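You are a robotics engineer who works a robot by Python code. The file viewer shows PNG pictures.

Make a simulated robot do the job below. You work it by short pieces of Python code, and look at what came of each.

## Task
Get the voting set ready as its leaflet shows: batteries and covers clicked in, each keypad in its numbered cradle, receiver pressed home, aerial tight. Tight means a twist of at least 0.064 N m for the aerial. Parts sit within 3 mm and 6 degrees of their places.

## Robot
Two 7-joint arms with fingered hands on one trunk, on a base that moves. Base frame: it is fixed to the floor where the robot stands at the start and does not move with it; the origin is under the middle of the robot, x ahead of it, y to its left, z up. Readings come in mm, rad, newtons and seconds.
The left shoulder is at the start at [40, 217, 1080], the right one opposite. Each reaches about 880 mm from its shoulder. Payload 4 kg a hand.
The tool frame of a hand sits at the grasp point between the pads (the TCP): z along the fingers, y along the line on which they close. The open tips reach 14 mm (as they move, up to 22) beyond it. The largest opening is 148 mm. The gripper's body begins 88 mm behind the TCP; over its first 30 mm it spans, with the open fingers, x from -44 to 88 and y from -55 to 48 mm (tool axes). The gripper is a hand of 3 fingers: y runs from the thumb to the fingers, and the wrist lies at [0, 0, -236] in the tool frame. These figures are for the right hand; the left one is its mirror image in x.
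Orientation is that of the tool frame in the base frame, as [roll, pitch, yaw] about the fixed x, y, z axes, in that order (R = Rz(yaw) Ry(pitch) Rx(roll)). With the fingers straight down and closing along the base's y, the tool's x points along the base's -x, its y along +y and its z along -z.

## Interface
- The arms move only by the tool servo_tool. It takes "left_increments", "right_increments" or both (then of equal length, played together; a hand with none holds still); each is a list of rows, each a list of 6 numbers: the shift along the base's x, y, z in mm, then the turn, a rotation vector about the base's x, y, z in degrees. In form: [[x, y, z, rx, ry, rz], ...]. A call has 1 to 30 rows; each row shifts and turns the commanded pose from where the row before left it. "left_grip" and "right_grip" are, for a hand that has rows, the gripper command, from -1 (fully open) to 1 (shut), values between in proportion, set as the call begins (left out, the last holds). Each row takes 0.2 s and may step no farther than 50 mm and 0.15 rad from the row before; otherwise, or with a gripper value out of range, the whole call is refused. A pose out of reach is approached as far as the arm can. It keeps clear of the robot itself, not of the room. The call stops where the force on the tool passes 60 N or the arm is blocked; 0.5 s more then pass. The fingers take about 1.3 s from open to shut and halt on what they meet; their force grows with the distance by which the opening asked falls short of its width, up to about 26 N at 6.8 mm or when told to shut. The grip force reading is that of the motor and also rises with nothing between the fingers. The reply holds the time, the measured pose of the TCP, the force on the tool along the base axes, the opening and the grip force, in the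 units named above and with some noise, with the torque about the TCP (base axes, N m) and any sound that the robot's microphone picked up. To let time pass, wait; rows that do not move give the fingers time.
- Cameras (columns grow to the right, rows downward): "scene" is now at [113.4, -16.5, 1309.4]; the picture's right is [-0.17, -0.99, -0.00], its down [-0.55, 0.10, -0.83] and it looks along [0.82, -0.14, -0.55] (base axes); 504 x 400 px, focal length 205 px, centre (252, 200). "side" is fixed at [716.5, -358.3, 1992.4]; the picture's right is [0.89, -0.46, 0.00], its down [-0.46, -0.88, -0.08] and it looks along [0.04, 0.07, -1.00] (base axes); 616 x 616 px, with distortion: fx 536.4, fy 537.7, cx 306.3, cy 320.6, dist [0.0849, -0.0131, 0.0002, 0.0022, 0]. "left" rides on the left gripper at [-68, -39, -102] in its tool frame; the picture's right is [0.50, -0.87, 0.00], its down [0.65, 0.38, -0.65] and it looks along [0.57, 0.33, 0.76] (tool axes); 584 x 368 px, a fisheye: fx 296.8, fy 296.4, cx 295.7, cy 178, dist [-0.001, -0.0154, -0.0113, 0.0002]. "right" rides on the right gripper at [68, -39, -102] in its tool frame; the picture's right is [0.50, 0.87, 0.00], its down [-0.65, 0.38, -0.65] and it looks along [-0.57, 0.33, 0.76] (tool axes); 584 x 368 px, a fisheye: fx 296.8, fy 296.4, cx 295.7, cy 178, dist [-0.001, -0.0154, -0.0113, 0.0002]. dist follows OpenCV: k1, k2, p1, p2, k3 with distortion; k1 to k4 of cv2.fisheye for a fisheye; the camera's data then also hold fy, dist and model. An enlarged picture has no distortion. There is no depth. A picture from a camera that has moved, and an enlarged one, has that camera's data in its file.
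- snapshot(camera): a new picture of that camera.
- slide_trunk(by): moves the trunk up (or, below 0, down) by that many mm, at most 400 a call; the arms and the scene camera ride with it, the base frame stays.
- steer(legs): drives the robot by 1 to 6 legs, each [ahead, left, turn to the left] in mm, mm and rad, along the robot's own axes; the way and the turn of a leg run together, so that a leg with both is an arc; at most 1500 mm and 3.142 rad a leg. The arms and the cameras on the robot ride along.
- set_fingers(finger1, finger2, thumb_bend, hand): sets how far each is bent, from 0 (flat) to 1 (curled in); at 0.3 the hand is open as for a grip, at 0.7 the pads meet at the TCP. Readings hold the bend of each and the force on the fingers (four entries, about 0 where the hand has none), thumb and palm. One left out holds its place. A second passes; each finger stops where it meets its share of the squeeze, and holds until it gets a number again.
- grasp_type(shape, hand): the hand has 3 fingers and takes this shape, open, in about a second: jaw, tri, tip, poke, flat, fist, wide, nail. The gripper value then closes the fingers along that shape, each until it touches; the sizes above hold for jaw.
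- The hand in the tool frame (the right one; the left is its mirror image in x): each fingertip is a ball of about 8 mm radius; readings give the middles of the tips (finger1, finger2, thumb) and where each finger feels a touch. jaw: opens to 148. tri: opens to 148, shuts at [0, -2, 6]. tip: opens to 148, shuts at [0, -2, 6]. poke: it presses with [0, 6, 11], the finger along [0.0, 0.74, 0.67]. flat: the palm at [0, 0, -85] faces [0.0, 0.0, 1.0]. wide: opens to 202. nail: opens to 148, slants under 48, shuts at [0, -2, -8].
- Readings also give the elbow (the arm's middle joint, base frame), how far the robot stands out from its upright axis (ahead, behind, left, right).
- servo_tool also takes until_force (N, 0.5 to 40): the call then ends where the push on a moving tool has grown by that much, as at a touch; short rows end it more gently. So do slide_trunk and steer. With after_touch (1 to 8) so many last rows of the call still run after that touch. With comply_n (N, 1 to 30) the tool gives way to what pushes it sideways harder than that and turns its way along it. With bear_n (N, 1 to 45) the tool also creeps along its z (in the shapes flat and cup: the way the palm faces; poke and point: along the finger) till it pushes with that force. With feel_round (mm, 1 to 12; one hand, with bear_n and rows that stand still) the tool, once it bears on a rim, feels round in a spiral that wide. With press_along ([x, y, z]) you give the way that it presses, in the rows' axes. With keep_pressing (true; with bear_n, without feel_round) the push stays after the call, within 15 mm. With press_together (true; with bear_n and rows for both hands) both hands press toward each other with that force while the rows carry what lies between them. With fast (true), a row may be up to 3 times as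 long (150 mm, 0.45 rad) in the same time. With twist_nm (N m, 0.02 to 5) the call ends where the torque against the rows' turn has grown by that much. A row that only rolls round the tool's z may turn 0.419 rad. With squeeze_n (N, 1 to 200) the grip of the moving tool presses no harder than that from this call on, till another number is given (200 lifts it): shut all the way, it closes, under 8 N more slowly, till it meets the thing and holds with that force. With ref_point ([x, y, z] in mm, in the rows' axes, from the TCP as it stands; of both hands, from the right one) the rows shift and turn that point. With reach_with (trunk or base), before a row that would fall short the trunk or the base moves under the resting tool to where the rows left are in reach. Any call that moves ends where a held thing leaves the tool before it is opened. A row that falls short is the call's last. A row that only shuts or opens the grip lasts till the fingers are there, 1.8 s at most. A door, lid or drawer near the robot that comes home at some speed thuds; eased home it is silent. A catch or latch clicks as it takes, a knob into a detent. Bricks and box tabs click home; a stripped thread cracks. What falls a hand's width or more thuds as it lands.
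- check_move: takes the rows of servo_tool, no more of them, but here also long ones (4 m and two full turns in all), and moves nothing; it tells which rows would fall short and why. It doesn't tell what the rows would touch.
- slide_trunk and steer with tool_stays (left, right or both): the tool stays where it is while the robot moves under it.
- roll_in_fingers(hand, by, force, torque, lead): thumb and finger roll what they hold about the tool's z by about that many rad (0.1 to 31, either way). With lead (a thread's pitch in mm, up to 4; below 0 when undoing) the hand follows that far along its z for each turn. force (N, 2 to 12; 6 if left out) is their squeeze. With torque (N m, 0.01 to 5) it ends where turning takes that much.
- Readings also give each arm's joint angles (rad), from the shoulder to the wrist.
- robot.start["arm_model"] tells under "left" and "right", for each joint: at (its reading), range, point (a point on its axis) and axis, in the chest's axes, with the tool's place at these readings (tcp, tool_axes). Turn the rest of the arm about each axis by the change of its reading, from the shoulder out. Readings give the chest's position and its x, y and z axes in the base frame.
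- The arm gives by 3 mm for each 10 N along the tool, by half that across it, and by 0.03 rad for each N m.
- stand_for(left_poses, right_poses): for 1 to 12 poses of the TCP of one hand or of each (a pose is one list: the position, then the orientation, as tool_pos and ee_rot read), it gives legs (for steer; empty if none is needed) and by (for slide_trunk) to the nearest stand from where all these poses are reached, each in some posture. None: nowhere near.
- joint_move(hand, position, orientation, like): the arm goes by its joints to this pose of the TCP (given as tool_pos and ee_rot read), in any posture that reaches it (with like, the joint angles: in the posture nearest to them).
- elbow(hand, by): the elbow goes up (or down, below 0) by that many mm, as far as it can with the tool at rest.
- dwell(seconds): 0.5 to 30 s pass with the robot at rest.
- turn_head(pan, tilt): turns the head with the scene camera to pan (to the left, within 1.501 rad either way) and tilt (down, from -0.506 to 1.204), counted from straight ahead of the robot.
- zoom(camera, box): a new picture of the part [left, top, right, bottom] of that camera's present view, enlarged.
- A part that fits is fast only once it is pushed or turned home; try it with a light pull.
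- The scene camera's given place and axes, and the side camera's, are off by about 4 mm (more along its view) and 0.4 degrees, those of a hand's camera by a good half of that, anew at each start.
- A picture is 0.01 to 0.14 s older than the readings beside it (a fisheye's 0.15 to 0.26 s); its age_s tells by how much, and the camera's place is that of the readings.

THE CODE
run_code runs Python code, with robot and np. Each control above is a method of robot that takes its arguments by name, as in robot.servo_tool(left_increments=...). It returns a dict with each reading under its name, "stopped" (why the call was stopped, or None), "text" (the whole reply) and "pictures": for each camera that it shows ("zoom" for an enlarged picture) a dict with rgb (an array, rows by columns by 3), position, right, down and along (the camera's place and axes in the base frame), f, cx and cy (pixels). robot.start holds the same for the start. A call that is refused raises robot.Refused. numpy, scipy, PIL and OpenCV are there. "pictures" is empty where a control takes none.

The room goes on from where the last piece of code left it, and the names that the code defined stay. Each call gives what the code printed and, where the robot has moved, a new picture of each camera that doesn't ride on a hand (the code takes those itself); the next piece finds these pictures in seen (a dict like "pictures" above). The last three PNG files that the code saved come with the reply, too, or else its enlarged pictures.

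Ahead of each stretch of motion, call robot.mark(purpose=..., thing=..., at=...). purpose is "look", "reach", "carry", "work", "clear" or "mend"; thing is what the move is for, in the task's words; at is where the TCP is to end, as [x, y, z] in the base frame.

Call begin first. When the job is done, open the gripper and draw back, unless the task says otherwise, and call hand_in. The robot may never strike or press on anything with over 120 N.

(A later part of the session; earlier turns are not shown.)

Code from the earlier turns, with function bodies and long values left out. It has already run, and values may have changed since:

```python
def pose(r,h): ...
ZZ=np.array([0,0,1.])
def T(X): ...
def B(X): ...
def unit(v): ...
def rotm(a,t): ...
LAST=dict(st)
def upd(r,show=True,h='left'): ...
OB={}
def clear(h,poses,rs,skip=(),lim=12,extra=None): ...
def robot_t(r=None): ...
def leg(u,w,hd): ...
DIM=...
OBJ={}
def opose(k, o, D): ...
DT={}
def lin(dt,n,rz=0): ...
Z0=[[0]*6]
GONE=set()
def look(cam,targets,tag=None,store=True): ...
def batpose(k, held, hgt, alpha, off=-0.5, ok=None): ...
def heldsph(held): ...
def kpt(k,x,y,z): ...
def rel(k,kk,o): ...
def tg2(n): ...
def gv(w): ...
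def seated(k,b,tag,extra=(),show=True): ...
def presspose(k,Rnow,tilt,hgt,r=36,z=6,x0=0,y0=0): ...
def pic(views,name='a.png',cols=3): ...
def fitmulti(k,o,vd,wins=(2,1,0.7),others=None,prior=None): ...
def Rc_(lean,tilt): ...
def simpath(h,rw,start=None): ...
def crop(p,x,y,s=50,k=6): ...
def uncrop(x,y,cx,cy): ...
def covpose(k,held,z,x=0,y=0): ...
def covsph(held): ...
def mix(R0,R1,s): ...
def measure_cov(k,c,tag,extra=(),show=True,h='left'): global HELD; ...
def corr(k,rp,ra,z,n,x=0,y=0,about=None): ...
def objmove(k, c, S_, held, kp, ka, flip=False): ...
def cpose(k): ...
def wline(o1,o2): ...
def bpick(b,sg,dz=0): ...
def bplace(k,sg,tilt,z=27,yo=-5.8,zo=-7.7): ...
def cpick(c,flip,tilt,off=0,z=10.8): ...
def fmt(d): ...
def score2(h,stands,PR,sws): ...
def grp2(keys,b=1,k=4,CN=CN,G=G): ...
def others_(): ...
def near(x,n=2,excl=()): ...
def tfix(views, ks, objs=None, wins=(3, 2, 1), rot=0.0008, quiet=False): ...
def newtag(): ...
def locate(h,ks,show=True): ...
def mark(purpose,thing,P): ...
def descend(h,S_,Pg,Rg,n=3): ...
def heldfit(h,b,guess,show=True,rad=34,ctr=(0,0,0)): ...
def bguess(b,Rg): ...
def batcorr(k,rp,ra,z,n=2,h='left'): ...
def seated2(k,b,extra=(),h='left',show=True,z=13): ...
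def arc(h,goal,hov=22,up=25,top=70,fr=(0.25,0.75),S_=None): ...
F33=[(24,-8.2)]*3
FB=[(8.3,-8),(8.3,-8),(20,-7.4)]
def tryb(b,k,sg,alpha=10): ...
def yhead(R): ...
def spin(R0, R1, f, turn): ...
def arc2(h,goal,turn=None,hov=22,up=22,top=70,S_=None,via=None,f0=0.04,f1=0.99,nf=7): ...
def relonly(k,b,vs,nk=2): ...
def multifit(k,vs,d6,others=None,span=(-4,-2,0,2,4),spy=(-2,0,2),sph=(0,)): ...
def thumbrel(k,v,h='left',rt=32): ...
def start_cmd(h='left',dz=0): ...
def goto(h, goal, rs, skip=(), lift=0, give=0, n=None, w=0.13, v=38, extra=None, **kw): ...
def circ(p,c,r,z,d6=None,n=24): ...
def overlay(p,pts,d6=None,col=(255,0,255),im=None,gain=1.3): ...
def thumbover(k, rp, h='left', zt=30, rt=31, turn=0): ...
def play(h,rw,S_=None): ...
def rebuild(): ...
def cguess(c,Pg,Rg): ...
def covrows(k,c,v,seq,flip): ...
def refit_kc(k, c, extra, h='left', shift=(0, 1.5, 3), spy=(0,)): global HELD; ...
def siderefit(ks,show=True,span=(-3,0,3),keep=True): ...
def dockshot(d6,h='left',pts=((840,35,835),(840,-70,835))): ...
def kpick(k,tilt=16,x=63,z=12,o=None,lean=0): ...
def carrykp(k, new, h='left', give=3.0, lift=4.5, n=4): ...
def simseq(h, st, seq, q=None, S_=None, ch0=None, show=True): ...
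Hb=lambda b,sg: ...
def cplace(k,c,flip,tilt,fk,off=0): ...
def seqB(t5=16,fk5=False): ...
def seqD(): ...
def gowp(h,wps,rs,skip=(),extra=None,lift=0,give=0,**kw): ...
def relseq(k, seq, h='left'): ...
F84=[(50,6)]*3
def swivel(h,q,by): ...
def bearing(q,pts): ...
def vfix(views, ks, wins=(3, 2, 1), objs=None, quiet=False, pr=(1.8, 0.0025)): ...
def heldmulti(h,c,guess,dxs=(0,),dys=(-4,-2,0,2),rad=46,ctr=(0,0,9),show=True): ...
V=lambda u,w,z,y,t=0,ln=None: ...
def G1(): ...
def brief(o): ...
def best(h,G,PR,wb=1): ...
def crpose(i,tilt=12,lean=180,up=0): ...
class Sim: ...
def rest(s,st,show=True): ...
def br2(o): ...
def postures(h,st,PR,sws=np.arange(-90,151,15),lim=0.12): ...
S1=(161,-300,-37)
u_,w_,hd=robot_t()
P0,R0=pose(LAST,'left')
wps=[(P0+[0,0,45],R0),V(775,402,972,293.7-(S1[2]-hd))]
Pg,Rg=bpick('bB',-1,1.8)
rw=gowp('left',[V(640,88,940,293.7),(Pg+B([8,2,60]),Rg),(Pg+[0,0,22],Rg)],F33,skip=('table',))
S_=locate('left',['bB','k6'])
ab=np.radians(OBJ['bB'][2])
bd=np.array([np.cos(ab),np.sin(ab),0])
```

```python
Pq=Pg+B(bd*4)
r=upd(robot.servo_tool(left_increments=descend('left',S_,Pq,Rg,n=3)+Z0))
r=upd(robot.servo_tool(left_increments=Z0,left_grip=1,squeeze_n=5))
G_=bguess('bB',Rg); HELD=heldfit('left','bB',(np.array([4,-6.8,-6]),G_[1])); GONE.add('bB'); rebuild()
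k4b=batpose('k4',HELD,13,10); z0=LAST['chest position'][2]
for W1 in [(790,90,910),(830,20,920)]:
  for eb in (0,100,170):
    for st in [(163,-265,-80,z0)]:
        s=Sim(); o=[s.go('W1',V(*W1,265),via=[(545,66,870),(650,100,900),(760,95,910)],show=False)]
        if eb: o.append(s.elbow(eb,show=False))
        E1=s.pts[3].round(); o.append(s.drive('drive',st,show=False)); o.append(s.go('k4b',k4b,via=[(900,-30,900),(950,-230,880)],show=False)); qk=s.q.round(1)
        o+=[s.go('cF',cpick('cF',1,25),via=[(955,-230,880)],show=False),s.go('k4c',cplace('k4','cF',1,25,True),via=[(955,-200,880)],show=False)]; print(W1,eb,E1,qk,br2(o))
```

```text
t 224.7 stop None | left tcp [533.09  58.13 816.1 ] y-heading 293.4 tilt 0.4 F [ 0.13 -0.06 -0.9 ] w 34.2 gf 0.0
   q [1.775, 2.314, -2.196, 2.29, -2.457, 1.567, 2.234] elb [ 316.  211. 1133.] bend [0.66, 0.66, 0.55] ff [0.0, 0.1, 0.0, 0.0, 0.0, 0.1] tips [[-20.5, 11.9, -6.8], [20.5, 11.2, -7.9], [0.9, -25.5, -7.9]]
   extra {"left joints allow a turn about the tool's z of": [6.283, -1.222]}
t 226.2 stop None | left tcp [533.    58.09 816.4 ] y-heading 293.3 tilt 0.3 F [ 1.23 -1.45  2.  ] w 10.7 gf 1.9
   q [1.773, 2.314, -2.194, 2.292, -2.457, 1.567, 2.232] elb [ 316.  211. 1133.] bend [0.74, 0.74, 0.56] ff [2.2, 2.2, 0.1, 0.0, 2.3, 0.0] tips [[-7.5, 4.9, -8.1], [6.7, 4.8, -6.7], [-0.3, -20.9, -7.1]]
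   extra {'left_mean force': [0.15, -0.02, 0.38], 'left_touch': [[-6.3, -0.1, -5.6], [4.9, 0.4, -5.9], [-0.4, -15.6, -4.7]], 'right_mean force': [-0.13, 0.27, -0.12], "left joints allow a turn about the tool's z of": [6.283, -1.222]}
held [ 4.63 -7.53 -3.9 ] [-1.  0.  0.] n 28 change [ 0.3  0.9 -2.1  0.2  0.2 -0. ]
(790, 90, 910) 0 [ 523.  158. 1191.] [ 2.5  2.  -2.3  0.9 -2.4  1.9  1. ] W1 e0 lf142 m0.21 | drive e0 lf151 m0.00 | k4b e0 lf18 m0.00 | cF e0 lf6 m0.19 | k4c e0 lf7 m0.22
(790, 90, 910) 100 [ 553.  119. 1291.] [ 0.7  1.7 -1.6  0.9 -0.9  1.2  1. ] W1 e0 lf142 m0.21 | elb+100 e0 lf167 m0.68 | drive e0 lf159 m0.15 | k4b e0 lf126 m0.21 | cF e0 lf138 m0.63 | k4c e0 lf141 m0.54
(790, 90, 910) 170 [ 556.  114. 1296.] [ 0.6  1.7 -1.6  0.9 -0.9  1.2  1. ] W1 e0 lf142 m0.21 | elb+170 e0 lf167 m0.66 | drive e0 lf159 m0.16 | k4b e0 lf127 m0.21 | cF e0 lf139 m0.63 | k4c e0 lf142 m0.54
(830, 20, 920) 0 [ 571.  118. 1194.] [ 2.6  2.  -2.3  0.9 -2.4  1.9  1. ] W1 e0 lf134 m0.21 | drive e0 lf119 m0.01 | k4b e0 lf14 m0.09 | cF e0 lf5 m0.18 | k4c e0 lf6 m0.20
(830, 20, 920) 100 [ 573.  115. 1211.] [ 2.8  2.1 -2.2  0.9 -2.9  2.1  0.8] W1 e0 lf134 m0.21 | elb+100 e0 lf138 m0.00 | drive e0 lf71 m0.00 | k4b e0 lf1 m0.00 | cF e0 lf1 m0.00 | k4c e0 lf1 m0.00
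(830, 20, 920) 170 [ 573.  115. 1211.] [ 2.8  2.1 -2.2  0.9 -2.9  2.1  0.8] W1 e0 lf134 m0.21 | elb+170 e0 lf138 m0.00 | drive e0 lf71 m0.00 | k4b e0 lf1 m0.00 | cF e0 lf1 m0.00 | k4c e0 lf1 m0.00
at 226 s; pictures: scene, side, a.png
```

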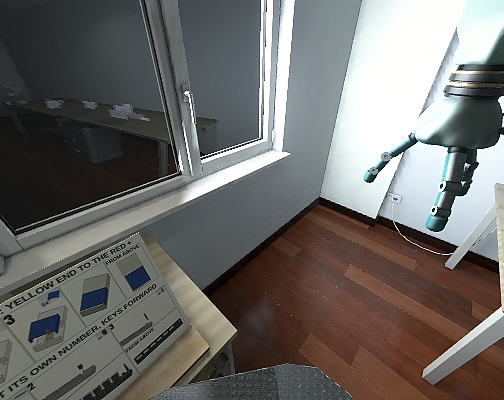

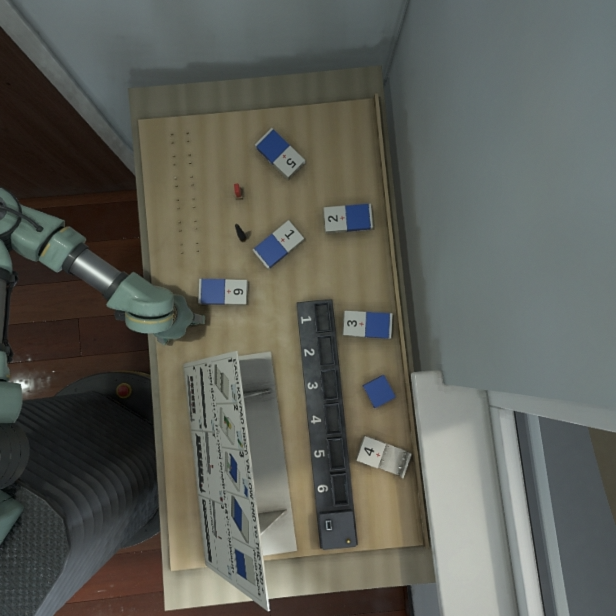

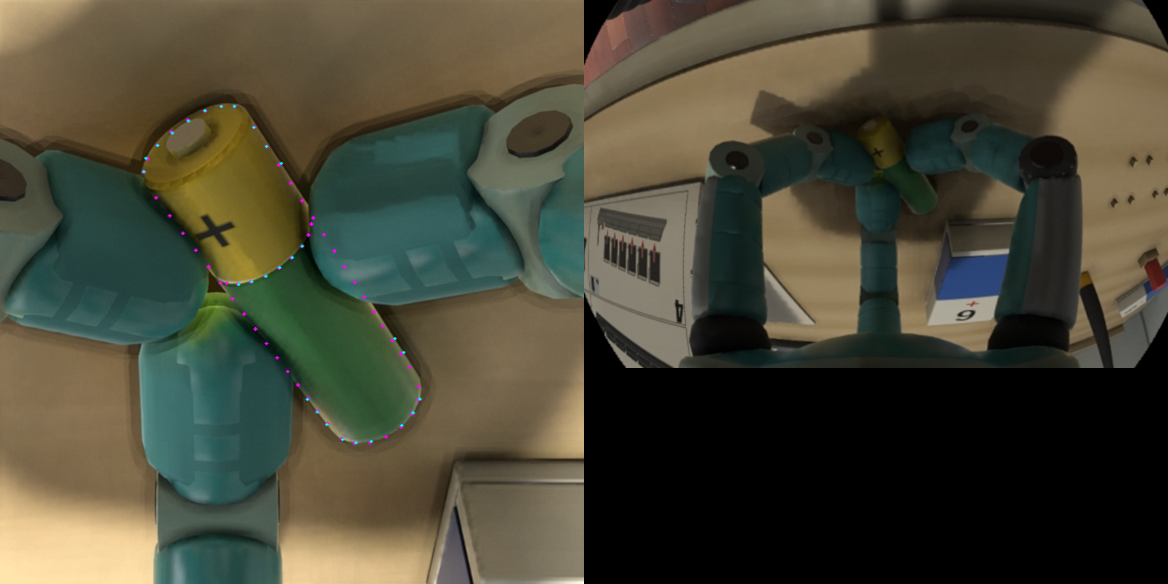

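```python
mark('carry','battery into keypad 4',k4b[0])
r=upd(robot.servo_tool(left_increments=lin((0,0,14),2)+Z0))
HELD=heldfit('left','bB',HELD)
```

```text
t 227.1 stop None | left tcp [533.16  60.1  827.7 ] y-heading 293.4 tilt 0.3 F [-0.8  -0.43 -0.2 ] w 10.4 gf 5.2
   q [1.766, 2.325, -2.149, 2.307, -2.445, 1.609, 2.208] elb [ 309.  212. 1136.] bend [0.74, 0.74, 0.56] ff [4.5, 4.4, 0.0, 0.0, 5.4, 0.0] tips [[-7.5, 4.9, -8.1], [6.3, 4.8, -8.2], [-0.3, -20.2, -7.7]]
   extra {'left_touch': [[-3.8, 1.4, -5.9], [3.9, 0.5, -6.2], [0.2, -15.0, -6.7]], "left joints allow a turn about the tool's z of": [6.283, -1.222]}
held [ 4.64 -7.62 -3.85] [-1.    0.01  0.  ] n 23 change [-0.   0.1 -0.1  0.1 -0.2 -0. ]
at 227 s; pictures: scene, side, a.png
```

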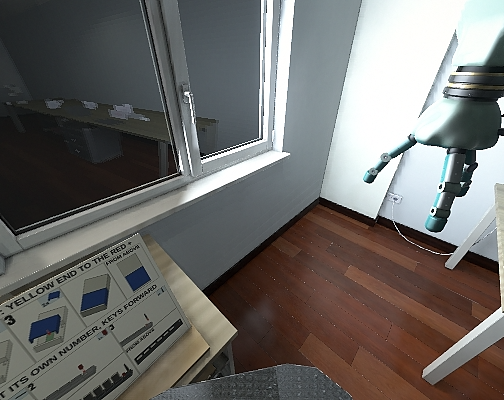

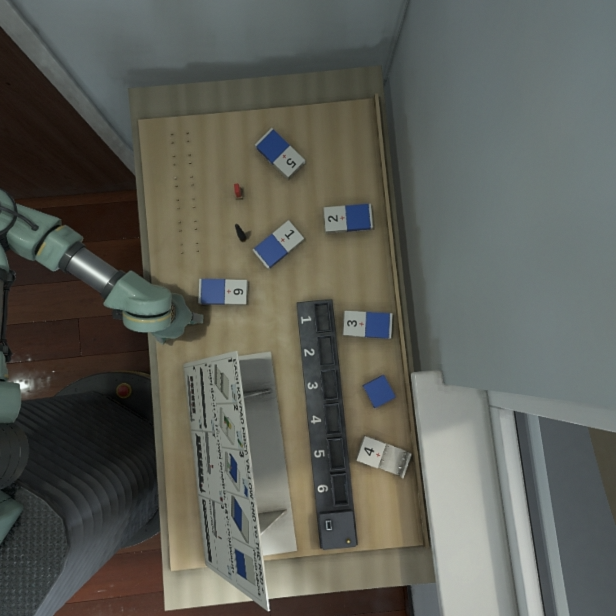

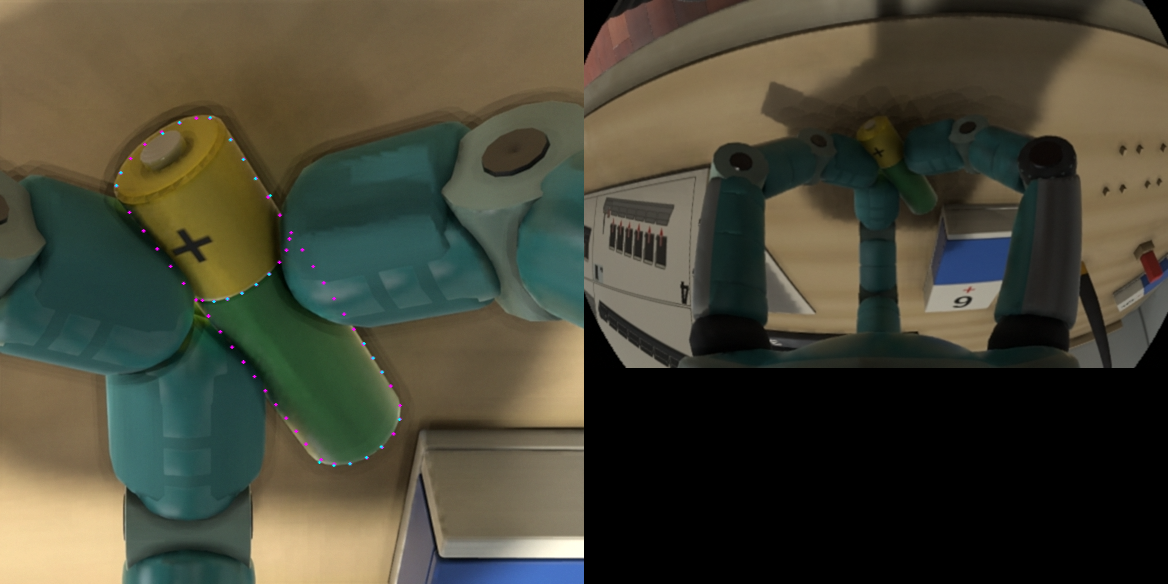

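```python
k4b=batpose('k4',HELD,13,10)
def tail(s,st,o):
    o.append(s.drive('drive',st,show=False)); qd_=s.q.round(1); o.append(s.go('k4b',k4b,via=[(900,-30,900),(950,-230,880)],show=False)); qk=s.q.round(1)
    o+=[s.go('cF',cpick('cF',1,25),via=[(955,-230,880)],show=False),s.go('k4c',cplace('k4','cF',1,25,True),via=[(955,-200,880)],show=False)]; return qd_,qk
for eb0,W1,eb in [(60,(790,90,900),0),(120,(790,90,900),0),(0,(760,110,900),100),(0,(790,100,900),70),(0,(790,100,900),100),(0,(810,110,900),100)]:
    s=Sim(); o=[]
    if eb0: o.append(s.elbow(eb0,show=False)); print('   now',s.q.round(1),s.pts[3].round())
    o.append(s.go('W1',V(*W1,265),via=[(545,66,870),(650,100,895)],show=False)); q1_=s.q.round(1)
    if eb: o.append(s.elbow(eb,show=False))
    E1=s.pts[3].round(); q2_=s.q.round(1); qd_,qk=tail(s,(163,-265,-80,z0),o); print(eb0,W1,eb,q1_,q2_,E1,qd_,qk,br2(o))
```

```text
now [ 1.5  2.2 -2.1  2.3 -2.3  1.3  2.4] [ 339.  221. 1195.]
60 (790, 90, 900) 0 [ 1.3  1.7 -1.6  1.4 -2.   1.6  1.4] [ 1.3  1.7 -1.6  1.4 -2.   1.6  1.4] [ 526.  155. 1200.] [ 1.2  2.5 -2.1  1.4 -1.3  1.1  1.1] [ 2.2  1.9 -2.3  0.9 -1.9  1.6  1.1] elb+60 e0 lf158 m0.21 | W1 e0 lf138 m0.20 | drive e0 lf151 m0.02 | k4b e0 lf53 m0.03 | cF e0 lf42 m0.34 | k4c e0 lf53 m0.34
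   now [ 1.1  2.1 -2.   2.3 -2.2  1.   2.7] [ 388.  210. 1255.]
120 (790, 90, 900) 0 [ 0.9  1.7 -1.2  1.4 -1.9  1.5  1.4] [ 0.9  1.7 -1.2  1.4 -1.9  1.5  1.4] [ 530.  152. 1216.] [ 1.1  2.5 -2.2  1.4 -1.2  1.   1.1] [ 1.5  1.7 -2.1  0.9 -1.3  1.3  1.1] elb+120 e0 lf158 m0.21 | W1 e0 lf138 m0.20 | drive e0 lf152 m0.06 | k4b e0 lf106 m0.08 | cF e0 lf103 m0.49 | k4c e0 lf110 m0.45
0 (760, 110, 900) 100 [ 1.6  1.8 -1.8  1.5 -2.1  1.7  1.3] [ 0.2  1.9 -0.9  1.5 -1.5  1.1  1.4] [ 526.  142. 1285.] [ 1.   2.5 -2.4  1.4 -0.8  0.8  0.9] [ 0.9  1.7 -1.8  0.9 -1.   1.2  1.1] W1 e0 lf143 m0.20 | elb+100 e0 lf168 m0.69 | drive e0 lf159 m0.08 | k4b e0 lf123 m0.12 | cF e0 lf132 m0.60 | k4c e0 lf136 m0.52
0 (790, 100, 900) 70 [ 1.7  1.7 -1.9  1.4 -2.   1.7  1.3] [ 0.2  1.8 -0.7  1.4 -1.6  1.3  1.4] [ 541.  138. 1257.] [ 1.   2.4 -2.3  1.3 -0.8  0.9  0.9] [ 0.8  1.7 -1.7  0.9 -0.9  1.2  1. ] W1 e0 lf140 m0.20 | elb+70 e0 lf168 m0.78 | drive e0 lf158 m0.14 | k4b e0 lf125 m0.19 | cF e0 lf135 m0.62 | k4c e0 lf139 m0.53
0 (790, 100, 900) 100 [ 1.7  1.7 -1.9  1.4 -2.   1.7  1.3] [-0.1  1.9 -0.6  1.4 -1.3  1.1  1.4] [ 555.  119. 1285.] [ 1.   2.4 -2.4  1.3 -0.7  0.9  0.8] [ 0.6  1.7 -1.6  0.9 -0.9  1.1  1. ] W1 e0 lf140 m0.20 | elb+100 e0 lf169 m0.69 | drive e0 lf158 m0.18 | k4b e0 lf129 m0.23 | cF e0 lf140 m0.63 | k4c e0 lf144 m0.54
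0 (810, 110, 900) 100 [ 1.7  1.6 -1.9  1.2 -2.   1.6  1.2] [-0.1  1.8 -0.5  1.2 -1.5  1.3  1.3] [ 558.  124. 1255.] [ 1.   2.3 -2.4  1.2 -0.7  1.   0.8] [ 0.5  1.7 -1.5  0.9 -0.8  1.1  1. ] W1 e0 lf142 m0.20 | elb+100 e0 lf178 m0.79 | drive e0 lf163 m0.16 | k4b e0 lf130 m0.20 | cF e0 lf142 m0.63 | k4c e0 lf145 m0.54
at 227 s; pictures: none, as the robot has not moved
```

```python
S2=(163,-250,-71); u_,w_,hd=robot_t(); dh=S2[2]-hd
W1=V(790,100,900,yhead(k4b[1])-dh)
s=Sim(); s.go('W1',W1,via=[(545,66,870),(650,100,895)]); s.elbow(90); s.drive('ride',(*S2,z0),stay=False); print(T(s.P),yhead(s.R)); s.go('k4b',k4b,via=[(945,-280,875)]); s.go('cF',cpick('cF',1,25),via=[(945,-230,880)]); s.go('k4c',cplace('k4','cF',1,25,True),via=[(945,-200,880)])
P0,R0=pose(LAST,'left')
rw=gowp('left',[(P0+B([2,1,28]),R0),(B([590,84,880]),mix(R0,W1[1],.2)),(B([690,100,897]),mix(R0,W1[1],.6)),W1],FB,skip=('table',),extra=heldsph(HELD)); print(np.round(rw,1),leg(*S2))
```

```text
W1      e0 lf140 m0.20 ew219 [ 1.71  1.7  -1.89  1.38 -2.06  1.67  1.53] E [ 521.  158. 1185.]
  elb+90  e0 lf169 m0.73 ew127 [-0.02  1.84 -0.66  1.38 -1.43  1.17  1.61] E [ 549.  127. 1275.]
  ride    e0 lf144 m0.73 ew112 [-0.02  1.84 -0.66  1.38 -1.43  1.17  1.61] E [ 726. -120. 1276.]
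[ 910.31 -277.69  900.7 ] 243.7228784714667
  k4b     e0 lf61 m0.84 ew-121 [ 0.09  1.41 -0.29  0.88 -1.84  1.55  1.19] E [ 731. -129. 1135.]
  cF      e0 lf127 m0.62 ew-125 [-0.42  1.94 -0.99  1.5  -1.74  0.26  1.79] E [ 730. -155. 1291.]
  k4c     e0 lf143 m0.37 ew-162 [-0.78  2.05 -0.66  1.44 -2.09 -0.14  1.76] E [ 735. -222. 1290.]
10 rows; clear {}
  chk: every row is in reach
  sim: q end [ 1.71  1.71 -1.89  1.4  -2.07  1.67  1.54] max err 0.0 elbow end [ 522.  161. 1184.] w range 161.0 220.0 zmin 1144.0 leaf 140
[[  0.8   0.1  17.7  -0.   -0.    0. ]
 [ 16.3   0.4  22.2   0.   -0.   -1.2]
 [ 34.    0.4   9.9   0.   -0.   -1.4]
 [ 34.3  -2.    8.2   0.   -0.   -2. ]
 [ 33.8  -7.9   6.7   0.   -0.   -2.1]
 [ 33.6 -10.2   4.2   0.   -0.   -2.1]
 [ 33.7 -10.8   1.8   0.   -0.   -2.2]
 [ 32.9 -13.1   1.2   0.   -0.   -2.2]
 [ 22.6 -10.3   0.4   0.   -0.   -1.5]
 [ 11.2  -5.4   0.1   0.   -0.   -0.8]] [-35.07086818573181, 33.68962001669584, -0.597410875102732]
at 227 s; pictures: scene, side
```

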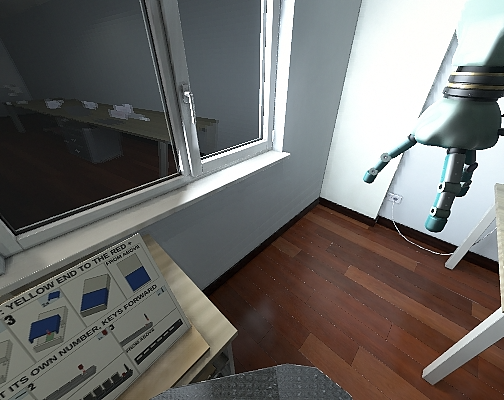

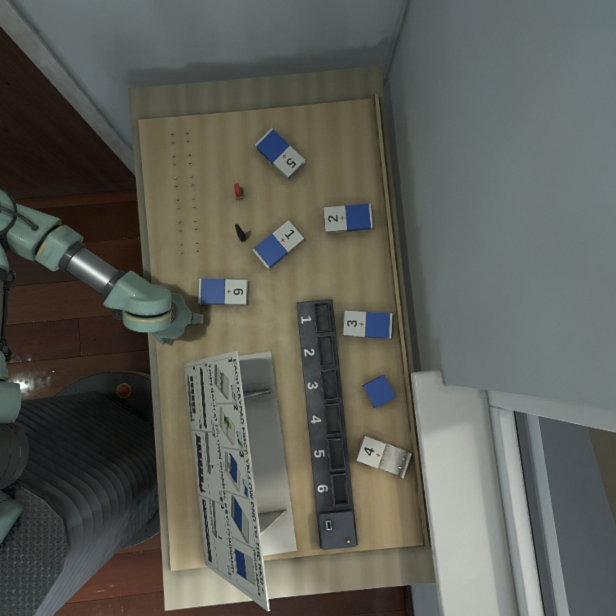

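```python
y4=unit(np.r_[k4b[1][:2,1],0]); k4p=(k4b[0]+y4*24,k4b[1])
def k4seq(s,o):
    o.append(s.go('k4b',k4b,via=[(940,-270,875)],show=False)); qk=s.q.round(1); Ek=s.pts[3].round(); o.append(s.go('k4p',k4p,show=False))
    o+=[s.go('cF',cpick('cF',1,25),via=[(945,-230,880)],show=False),s.go('k4c',cplace('k4','cF',1,25,True),via=[(945,-200,880)],show=False)]; return qk,Ek
for S2 in [(163,-265,-80),(163,-310,-80),(163,-250,-88),(163,-300,-88)]:
  for eb in (60,95):
    for mode in ('stay','ride'):
        dh=S2[2]-hd; s=Sim(); o=[]
        if mode=='stay': s.go('W1',V(790,100,900,265),via=[(545,66,870),(650,100,895)],show=False)
        else: s.go('W1',V(770,125,900,yhead(k4b[1])-dh),via=[(545,66,870),(650,100,895)],show=False)
        s.elbow(eb,show=False); o.append(s.drive('drv',(*S2,z0),stay=mode=='stay',show=False)); Pe=T(s.P).round()
        if mode=='stay': o.append(s.go('via',V(900,-40,900,250),show=False))
        qk,Ek=k4seq(s,o); print(S2,eb,mode,Pe,qk,Ek,br2(o))
```

```text
(163, -265, -80) 60 stay [790. 100. 900.] [ 0.8  1.7 -1.7  0.9 -1.   1.2  1.1] [ 741. -184. 1207.] drv e0 lf158 m0.13 | via e0 lf149 m0.17 | k4b e0 lf125 m0.44 | k4p e0 lf127 m0.86 | cF e0 lf134 m0.61 | k4c e0 lf136 m0.51
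(163, -265, -80) 60 ride [ 899. -377.  901.] [ 0.9  1.7 -1.8  0.9 -1.   1.2  1.1] [ 741. -181. 1204.] drv e0 lf129 m0.79 | k4b e0 lf122 m0.72 | k4p e0 lf124 m0.81 | cF e0 lf130 m0.59 | k4c e0 lf132 m0.50
(163, -265, -80) 95 stay [790. 100. 900.] [ 0.5  1.7 -1.5  0.9 -0.8  1.1  1. ] [ 743. -192. 1213.] drv e0 lf158 m0.17 | via e0 lf152 m0.23 | k4b e0 lf130 m0.48 | k4p e0 lf132 m0.86 | cF e0 lf141 m0.62 | k4c e0 lf142 m0.53
(163, -265, -80) 95 ride [ 899. -377.  901.] [ 0.6  1.7 -1.5  0.9 -0.9  1.1  1. ] [ 743. -191. 1212.] drv e0 lf141 m0.72 | k4b e0 lf129 m0.70 | k4p e0 lf131 m0.86 | cF e0 lf140 m0.62 | k4c e0 lf141 m0.53
(163, -310, -80) 60 stay [790. 100. 900.] [ 0.9  1.7 -1.9  0.9 -0.8  1.2  0.9] [ 737. -213. 1211.] drv e0 lf144 m0.12 | via e0 lf139 m0.17 | k4b e0 lf129 m0.43 | k4p e0 lf132 m0.72 | cF e0 lf132 m0.54 | k4c e0 lf133 m0.49
(163, -310, -80) 60 ride [ 899. -422.  901.] [ 1.   1.7 -2.   0.9 -0.9  1.2  0.9] [ 736. -207. 1206.] drv e0 lf125 m0.79 | k4b e0 lf125 m0.59 | k4p e0 lf128 m0.64 | cF e0 lf126 m0.49 | k4c e0 lf130 m0.46
(163, -310, -80) 95 stay [790. 100. 900.] [ 0.6  1.7 -1.7  0.9 -0.7  1.1  0.9] [ 740. -225. 1218.] drv e0 lf145 m0.12 | via e0 lf141 m0.15 | k4b e0 lf134 m0.41 | k4p e0 lf138 m0.82 | cF e0 lf138 m0.60 | k4c e0 lf141 m0.54
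(163, -310, -80) 95 ride [ 899. -422.  901.] [ 0.7  1.7 -1.8  0.9 -0.7  1.1  0.9] [ 739. -221. 1216.] drv e0 lf137 m0.72 | k4b e0 lf132 m0.67 | k4p e0 lf136 m0.81 | cF e0 lf137 m0.60 | k4c e0 lf142 m0.54
(163, -250, -88) 60 stay [790. 100. 900.] [ 1.2  1.8 -2.1  0.9 -0.9  1.2  1. ] [ 739. -197. 1208.] drv e0 lf154 m0.04 | via e0 lf145 m0.07 | k4b e0 lf126 m0.31 | k4p e0 lf129 m0.47 | cF e0 lf134 m0.39 | k4c e0 lf136 m0.43
(163, -250, -88) 60 ride [ 877. -464.  901.] [ 1.2  1.8 -2.2  0.9 -0.9  1.2  1. ] [ 738. -193. 1205.] drv e0 lf129 m0.79 | k4b e0 lf124 m0.41 | k4p e0 lf127 m0.46 | cF e0 lf131 m0.39 | k4c e0 lf134 m0.41
(163, -250, -88) 95 stay [790. 100. 900.] [ 0.9  1.8 -2.1  0.9 -0.6  1.1  0.9] [ 742. -217. 1219.] drv e0 lf154 m0.05 | via e0 lf148 m0.10 | k4b e0 lf135 m0.35 | k4p e0 lf139 m0.57 | cF e0 lf141 m0.49 | k4c e0 lf143 m0.54
(163, -250, -88) 95 ride [ 877. -464.  901.] [ 0.9  1.8 -2.1  0.9 -0.7  1.1  0.9] [ 742. -214. 1218.] drv e0 lf141 m0.73 | k4b e0 lf134 m0.50 | k4p e0 lf138 m0.56 | cF e0 lf141 m0.49 | k4c e0 lf143 m0.54
(163, -300, -88) 60 stay [790. 100. 900.] [ 1.3  1.9 -2.3  0.9 -0.9  1.2  0.9] [ 731. -219. 1202.] drv e0 lf137 m0.02 | via e0 lf131 m0.05 | k4b e0 lf121 m0.28 | k4p e0 lf126 m0.35 | cF e0 lf126 m0.26 | k4c e0 lf124 m0.36
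(163, -300, -88) 60 ride [ 877. -514.  901.] [ 1.4  1.9 -2.3  0.9 -1.   1.2  0.9] [ 730. -216. 1199.] drv e0 lf125 m0.79 | k4b e0 lf119 m0.30 | k4p e0 lf124 m0.35 | cF e0 lf124 m0.26 | k4c e0 lf124 m0.36
(163, -300, -88) 95 stay [790. 100. 900.] [ 1.3  1.9 -2.3  0.9 -0.9  1.2  0.9] [ 733. -223. 1205.] drv e0 lf137 m0.02 | via e0 lf132 m0.05 | k4b e0 lf124 m0.29 | k4p e0 lf129 m0.35 | cF e0 lf129 m0.24 | k4c e0 lf124 m0.36
(163, -300, -88) 95 ride [ 877. -514.  901.] [ 1.1  1.8 -2.3  0.9 -0.7  1.2  0.8] [ 737. -238. 1214.] drv e0 lf137 m0.73 | k4b e0 lf131 m0.29 | k4p e0 lf137 m0.36 | cF e0 lf133 m0.24 | k4c e0 lf125 m0.36
at 227 s; pictures: none, as the robot has not moved
```

```python
S2=(163,-258,-80); dh=S2[2]-hd; W1=V(775,130,900,yhead(k4b[1])-dh)
rw=gowp('left',[(P0+B([2,1,28]),R0),(B([590,84,880]),mix(R0,W1[1],.2)),(B([690,105,897]),mix(R0,W1[1],.6)),W1],FB,skip=('table',),extra=heldsph(HELD))
r=upd(robot.servo_tool(left_increments=rw))
r=upd(robot.elbow(hand='left',by=90)); print(r['text'][-300:])
s=Sim(); s.drive('ride',(*S2,LAST['chest position'][2]),stay=False); print(T(s.P),yhead(s.R)); o=[]; print(k4seq(s,o),br2(o))
```

```text
10 rows; clear {}
  chk: every row is in reach
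  sim: q end [ 1.73  1.77 -1.88  1.39 -2.09  1.69  1.62] max err 0.0 elbow end [ 502.  173. 1180.] w range 173.0 220.0 zmin 1143.0 leaf 141
t 229.7 stop None | left tcp [776.53 128.18 900.2 ] y-heading 287.1 tilt 0.1 F [-0.39  0.17 -0.3 ] w 10.5 gf 4.9
   q [1.672, 1.78, -1.831, 1.401, -2.077, 1.686, 1.625] elb [ 499.  170. 1183.] bend [0.74, 0.74, 0.56] ff [4.6, 4.3, 0.1, 0.1, 5.4, 0.1] tips [[-7.5, 4.9, -8.1], [6.3, 4.8, -8.2], [-0.7, -20.5, -7.6]]
   extra {'left_touch': [[-4.2, 0.7, -4.6], [4.1, 1.6, -5.5], [-0.1, -15.3, -5.4]], "left joints allow a turn about the tool's z of": [4.538, -1.396]}
t 232.4 stop None | left tcp [776.88 128.11 900.2 ] y-heading 287.2 tilt 0.2 F [0.31 0.56 0.  ] w 10.5 gf 4.9
   q [0.377, 1.836, -0.997, 1.401, -1.515, 1.222, 1.723] elb [ 525.  146. 1270.] bend [0.74, 0.74, 0.56] ff [4.6, 4.3, 0.0, 0.0, 5.1, 0.1] tips [[-7.5, 4.9, -8.1], [6.3, 4.8, -8.2], [-0.7, -20.5, -7.6]]
   extra {'left_touch': [[-3.6, 0.8, -6.0], [3.5, 0.3, -6.0], [0.0, -15.1, -5.5]]}
490.2]
trunk travel left (down, up): [-368.0, 137.0]
robot x, y, heading: [34.3, -334.4, -1.024]
stands out: [436.0, 276.0, 771.0, 504.0]
chest position: [38.5, -337.3, 1195.9]
chest axes: [[0.5196, -0.8544, -0.0023], [0.8544, 0.5196, -0.0012], [0.0022, -0.0013, 1.0]]
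head pan, tilt: [-0.173, 0.583]
  ride    e0 lf142 m0.73 ew135 [ 0.38  1.84 -1.    1.4  -1.52  1.22  1.72] E [ 735. -182. 1269.]
[ 903.2  -365.58  903.42] 244.02165304524652
(array([ 0.6,  1.7, -1.6,  0.9, -0.9,  1.2,  1.1]), array([ 743., -183., 1208.])) k4b e0 lf126 m0.71 | k4p e0 lf128 m0.86 | cF e0 lf138 m0.62 | k4c e0 lf139 m0.52
at 232 s; pictures: scene, side
```

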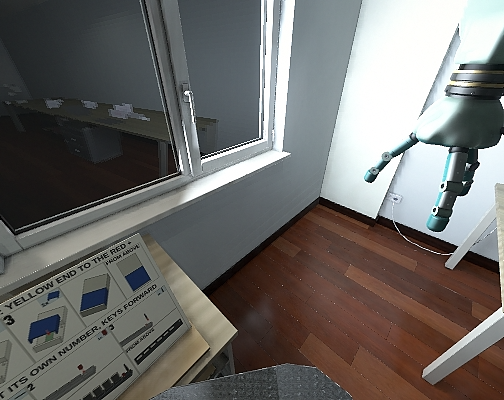

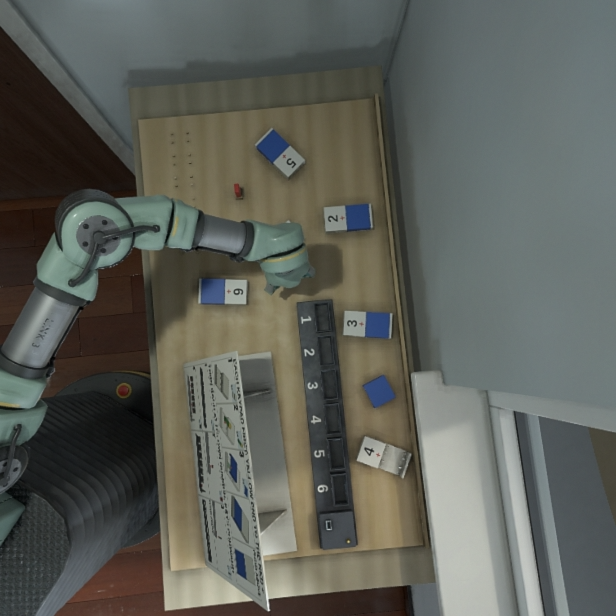

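```python
def ridepath(st,n=20,h='left'):
    u0,w0,h0=robot_t(); P0,R0=pose(LAST,h); out=[]
    for f_ in np.linspace(0,1,n):
        Rz=rotm(ZZ,np.radians((st[2]-h0)*f_)); c0=B([u0,w0,0]); out.append((c0+B([(st[0]-u0)*f_,(st[1]-w0)*f_,0])+Rz@(P0-c0),Rz@R0))
    return out
cl=clear('left',ridepath(S2),FB,skip=('table',),extra=heldsph(HELD),lim=30); print(cl,leg(*S2))
if all(v[0]>25 for v in cl.values()):
    r=upd(robot.steer(legs=[leg(*S2)])); print(robot_t())
    S_=locate('left',['k4','cF'])
    tagD=newtag(); EV,full=look('left',[('sock',(813.7,-392,850),22),('stud',(849.6,-427.6,850),18),('cr6',(843.7,-327,845),45)],tagD); DT[tagD]=DT[[t for t in DT][-1]]; pic(EV+[full],'b.png')
```

```text
{} [-30.965789608127086, 26.815558682660722, -0.7544905077822217]
t 234.8 stop None | left tcp [ 905.64 -378.52  900.2 ] y-heading 243.3 tilt 0.1 F [-0.82  0.96  0.3 ] w 10.5 gf 4.9
   q [0.377, 1.836, -0.995, 1.401, -1.517, 1.222, 1.724] elb [ 737. -192. 1269.] bend [0.74, 0.74, 0.56] ff [4.7, 4.2, 0.1, 0.1, 5.2, 0.0] tips [[-7.5, 4.9, -8.1], [6.3, 4.8, -8.2], [-0.7, -20.5, -7.6]]
   extra {'left_touch': [[-4.4, 1.2, -6.6], [2.7, 1.4, -5.9], [0.0, -15.3, -6.2]]}
(np.float64(166.99440210698813), np.float64(-258.0338149641042), np.float64(-80.94592422598276))
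not in view cF
tfix [-0.42 -0.02  0.87] [-0.    0.01 -0.01] [('k4', 67, 0.11)]
at 235 s; pictures: scene, side, a.png, b.png
```

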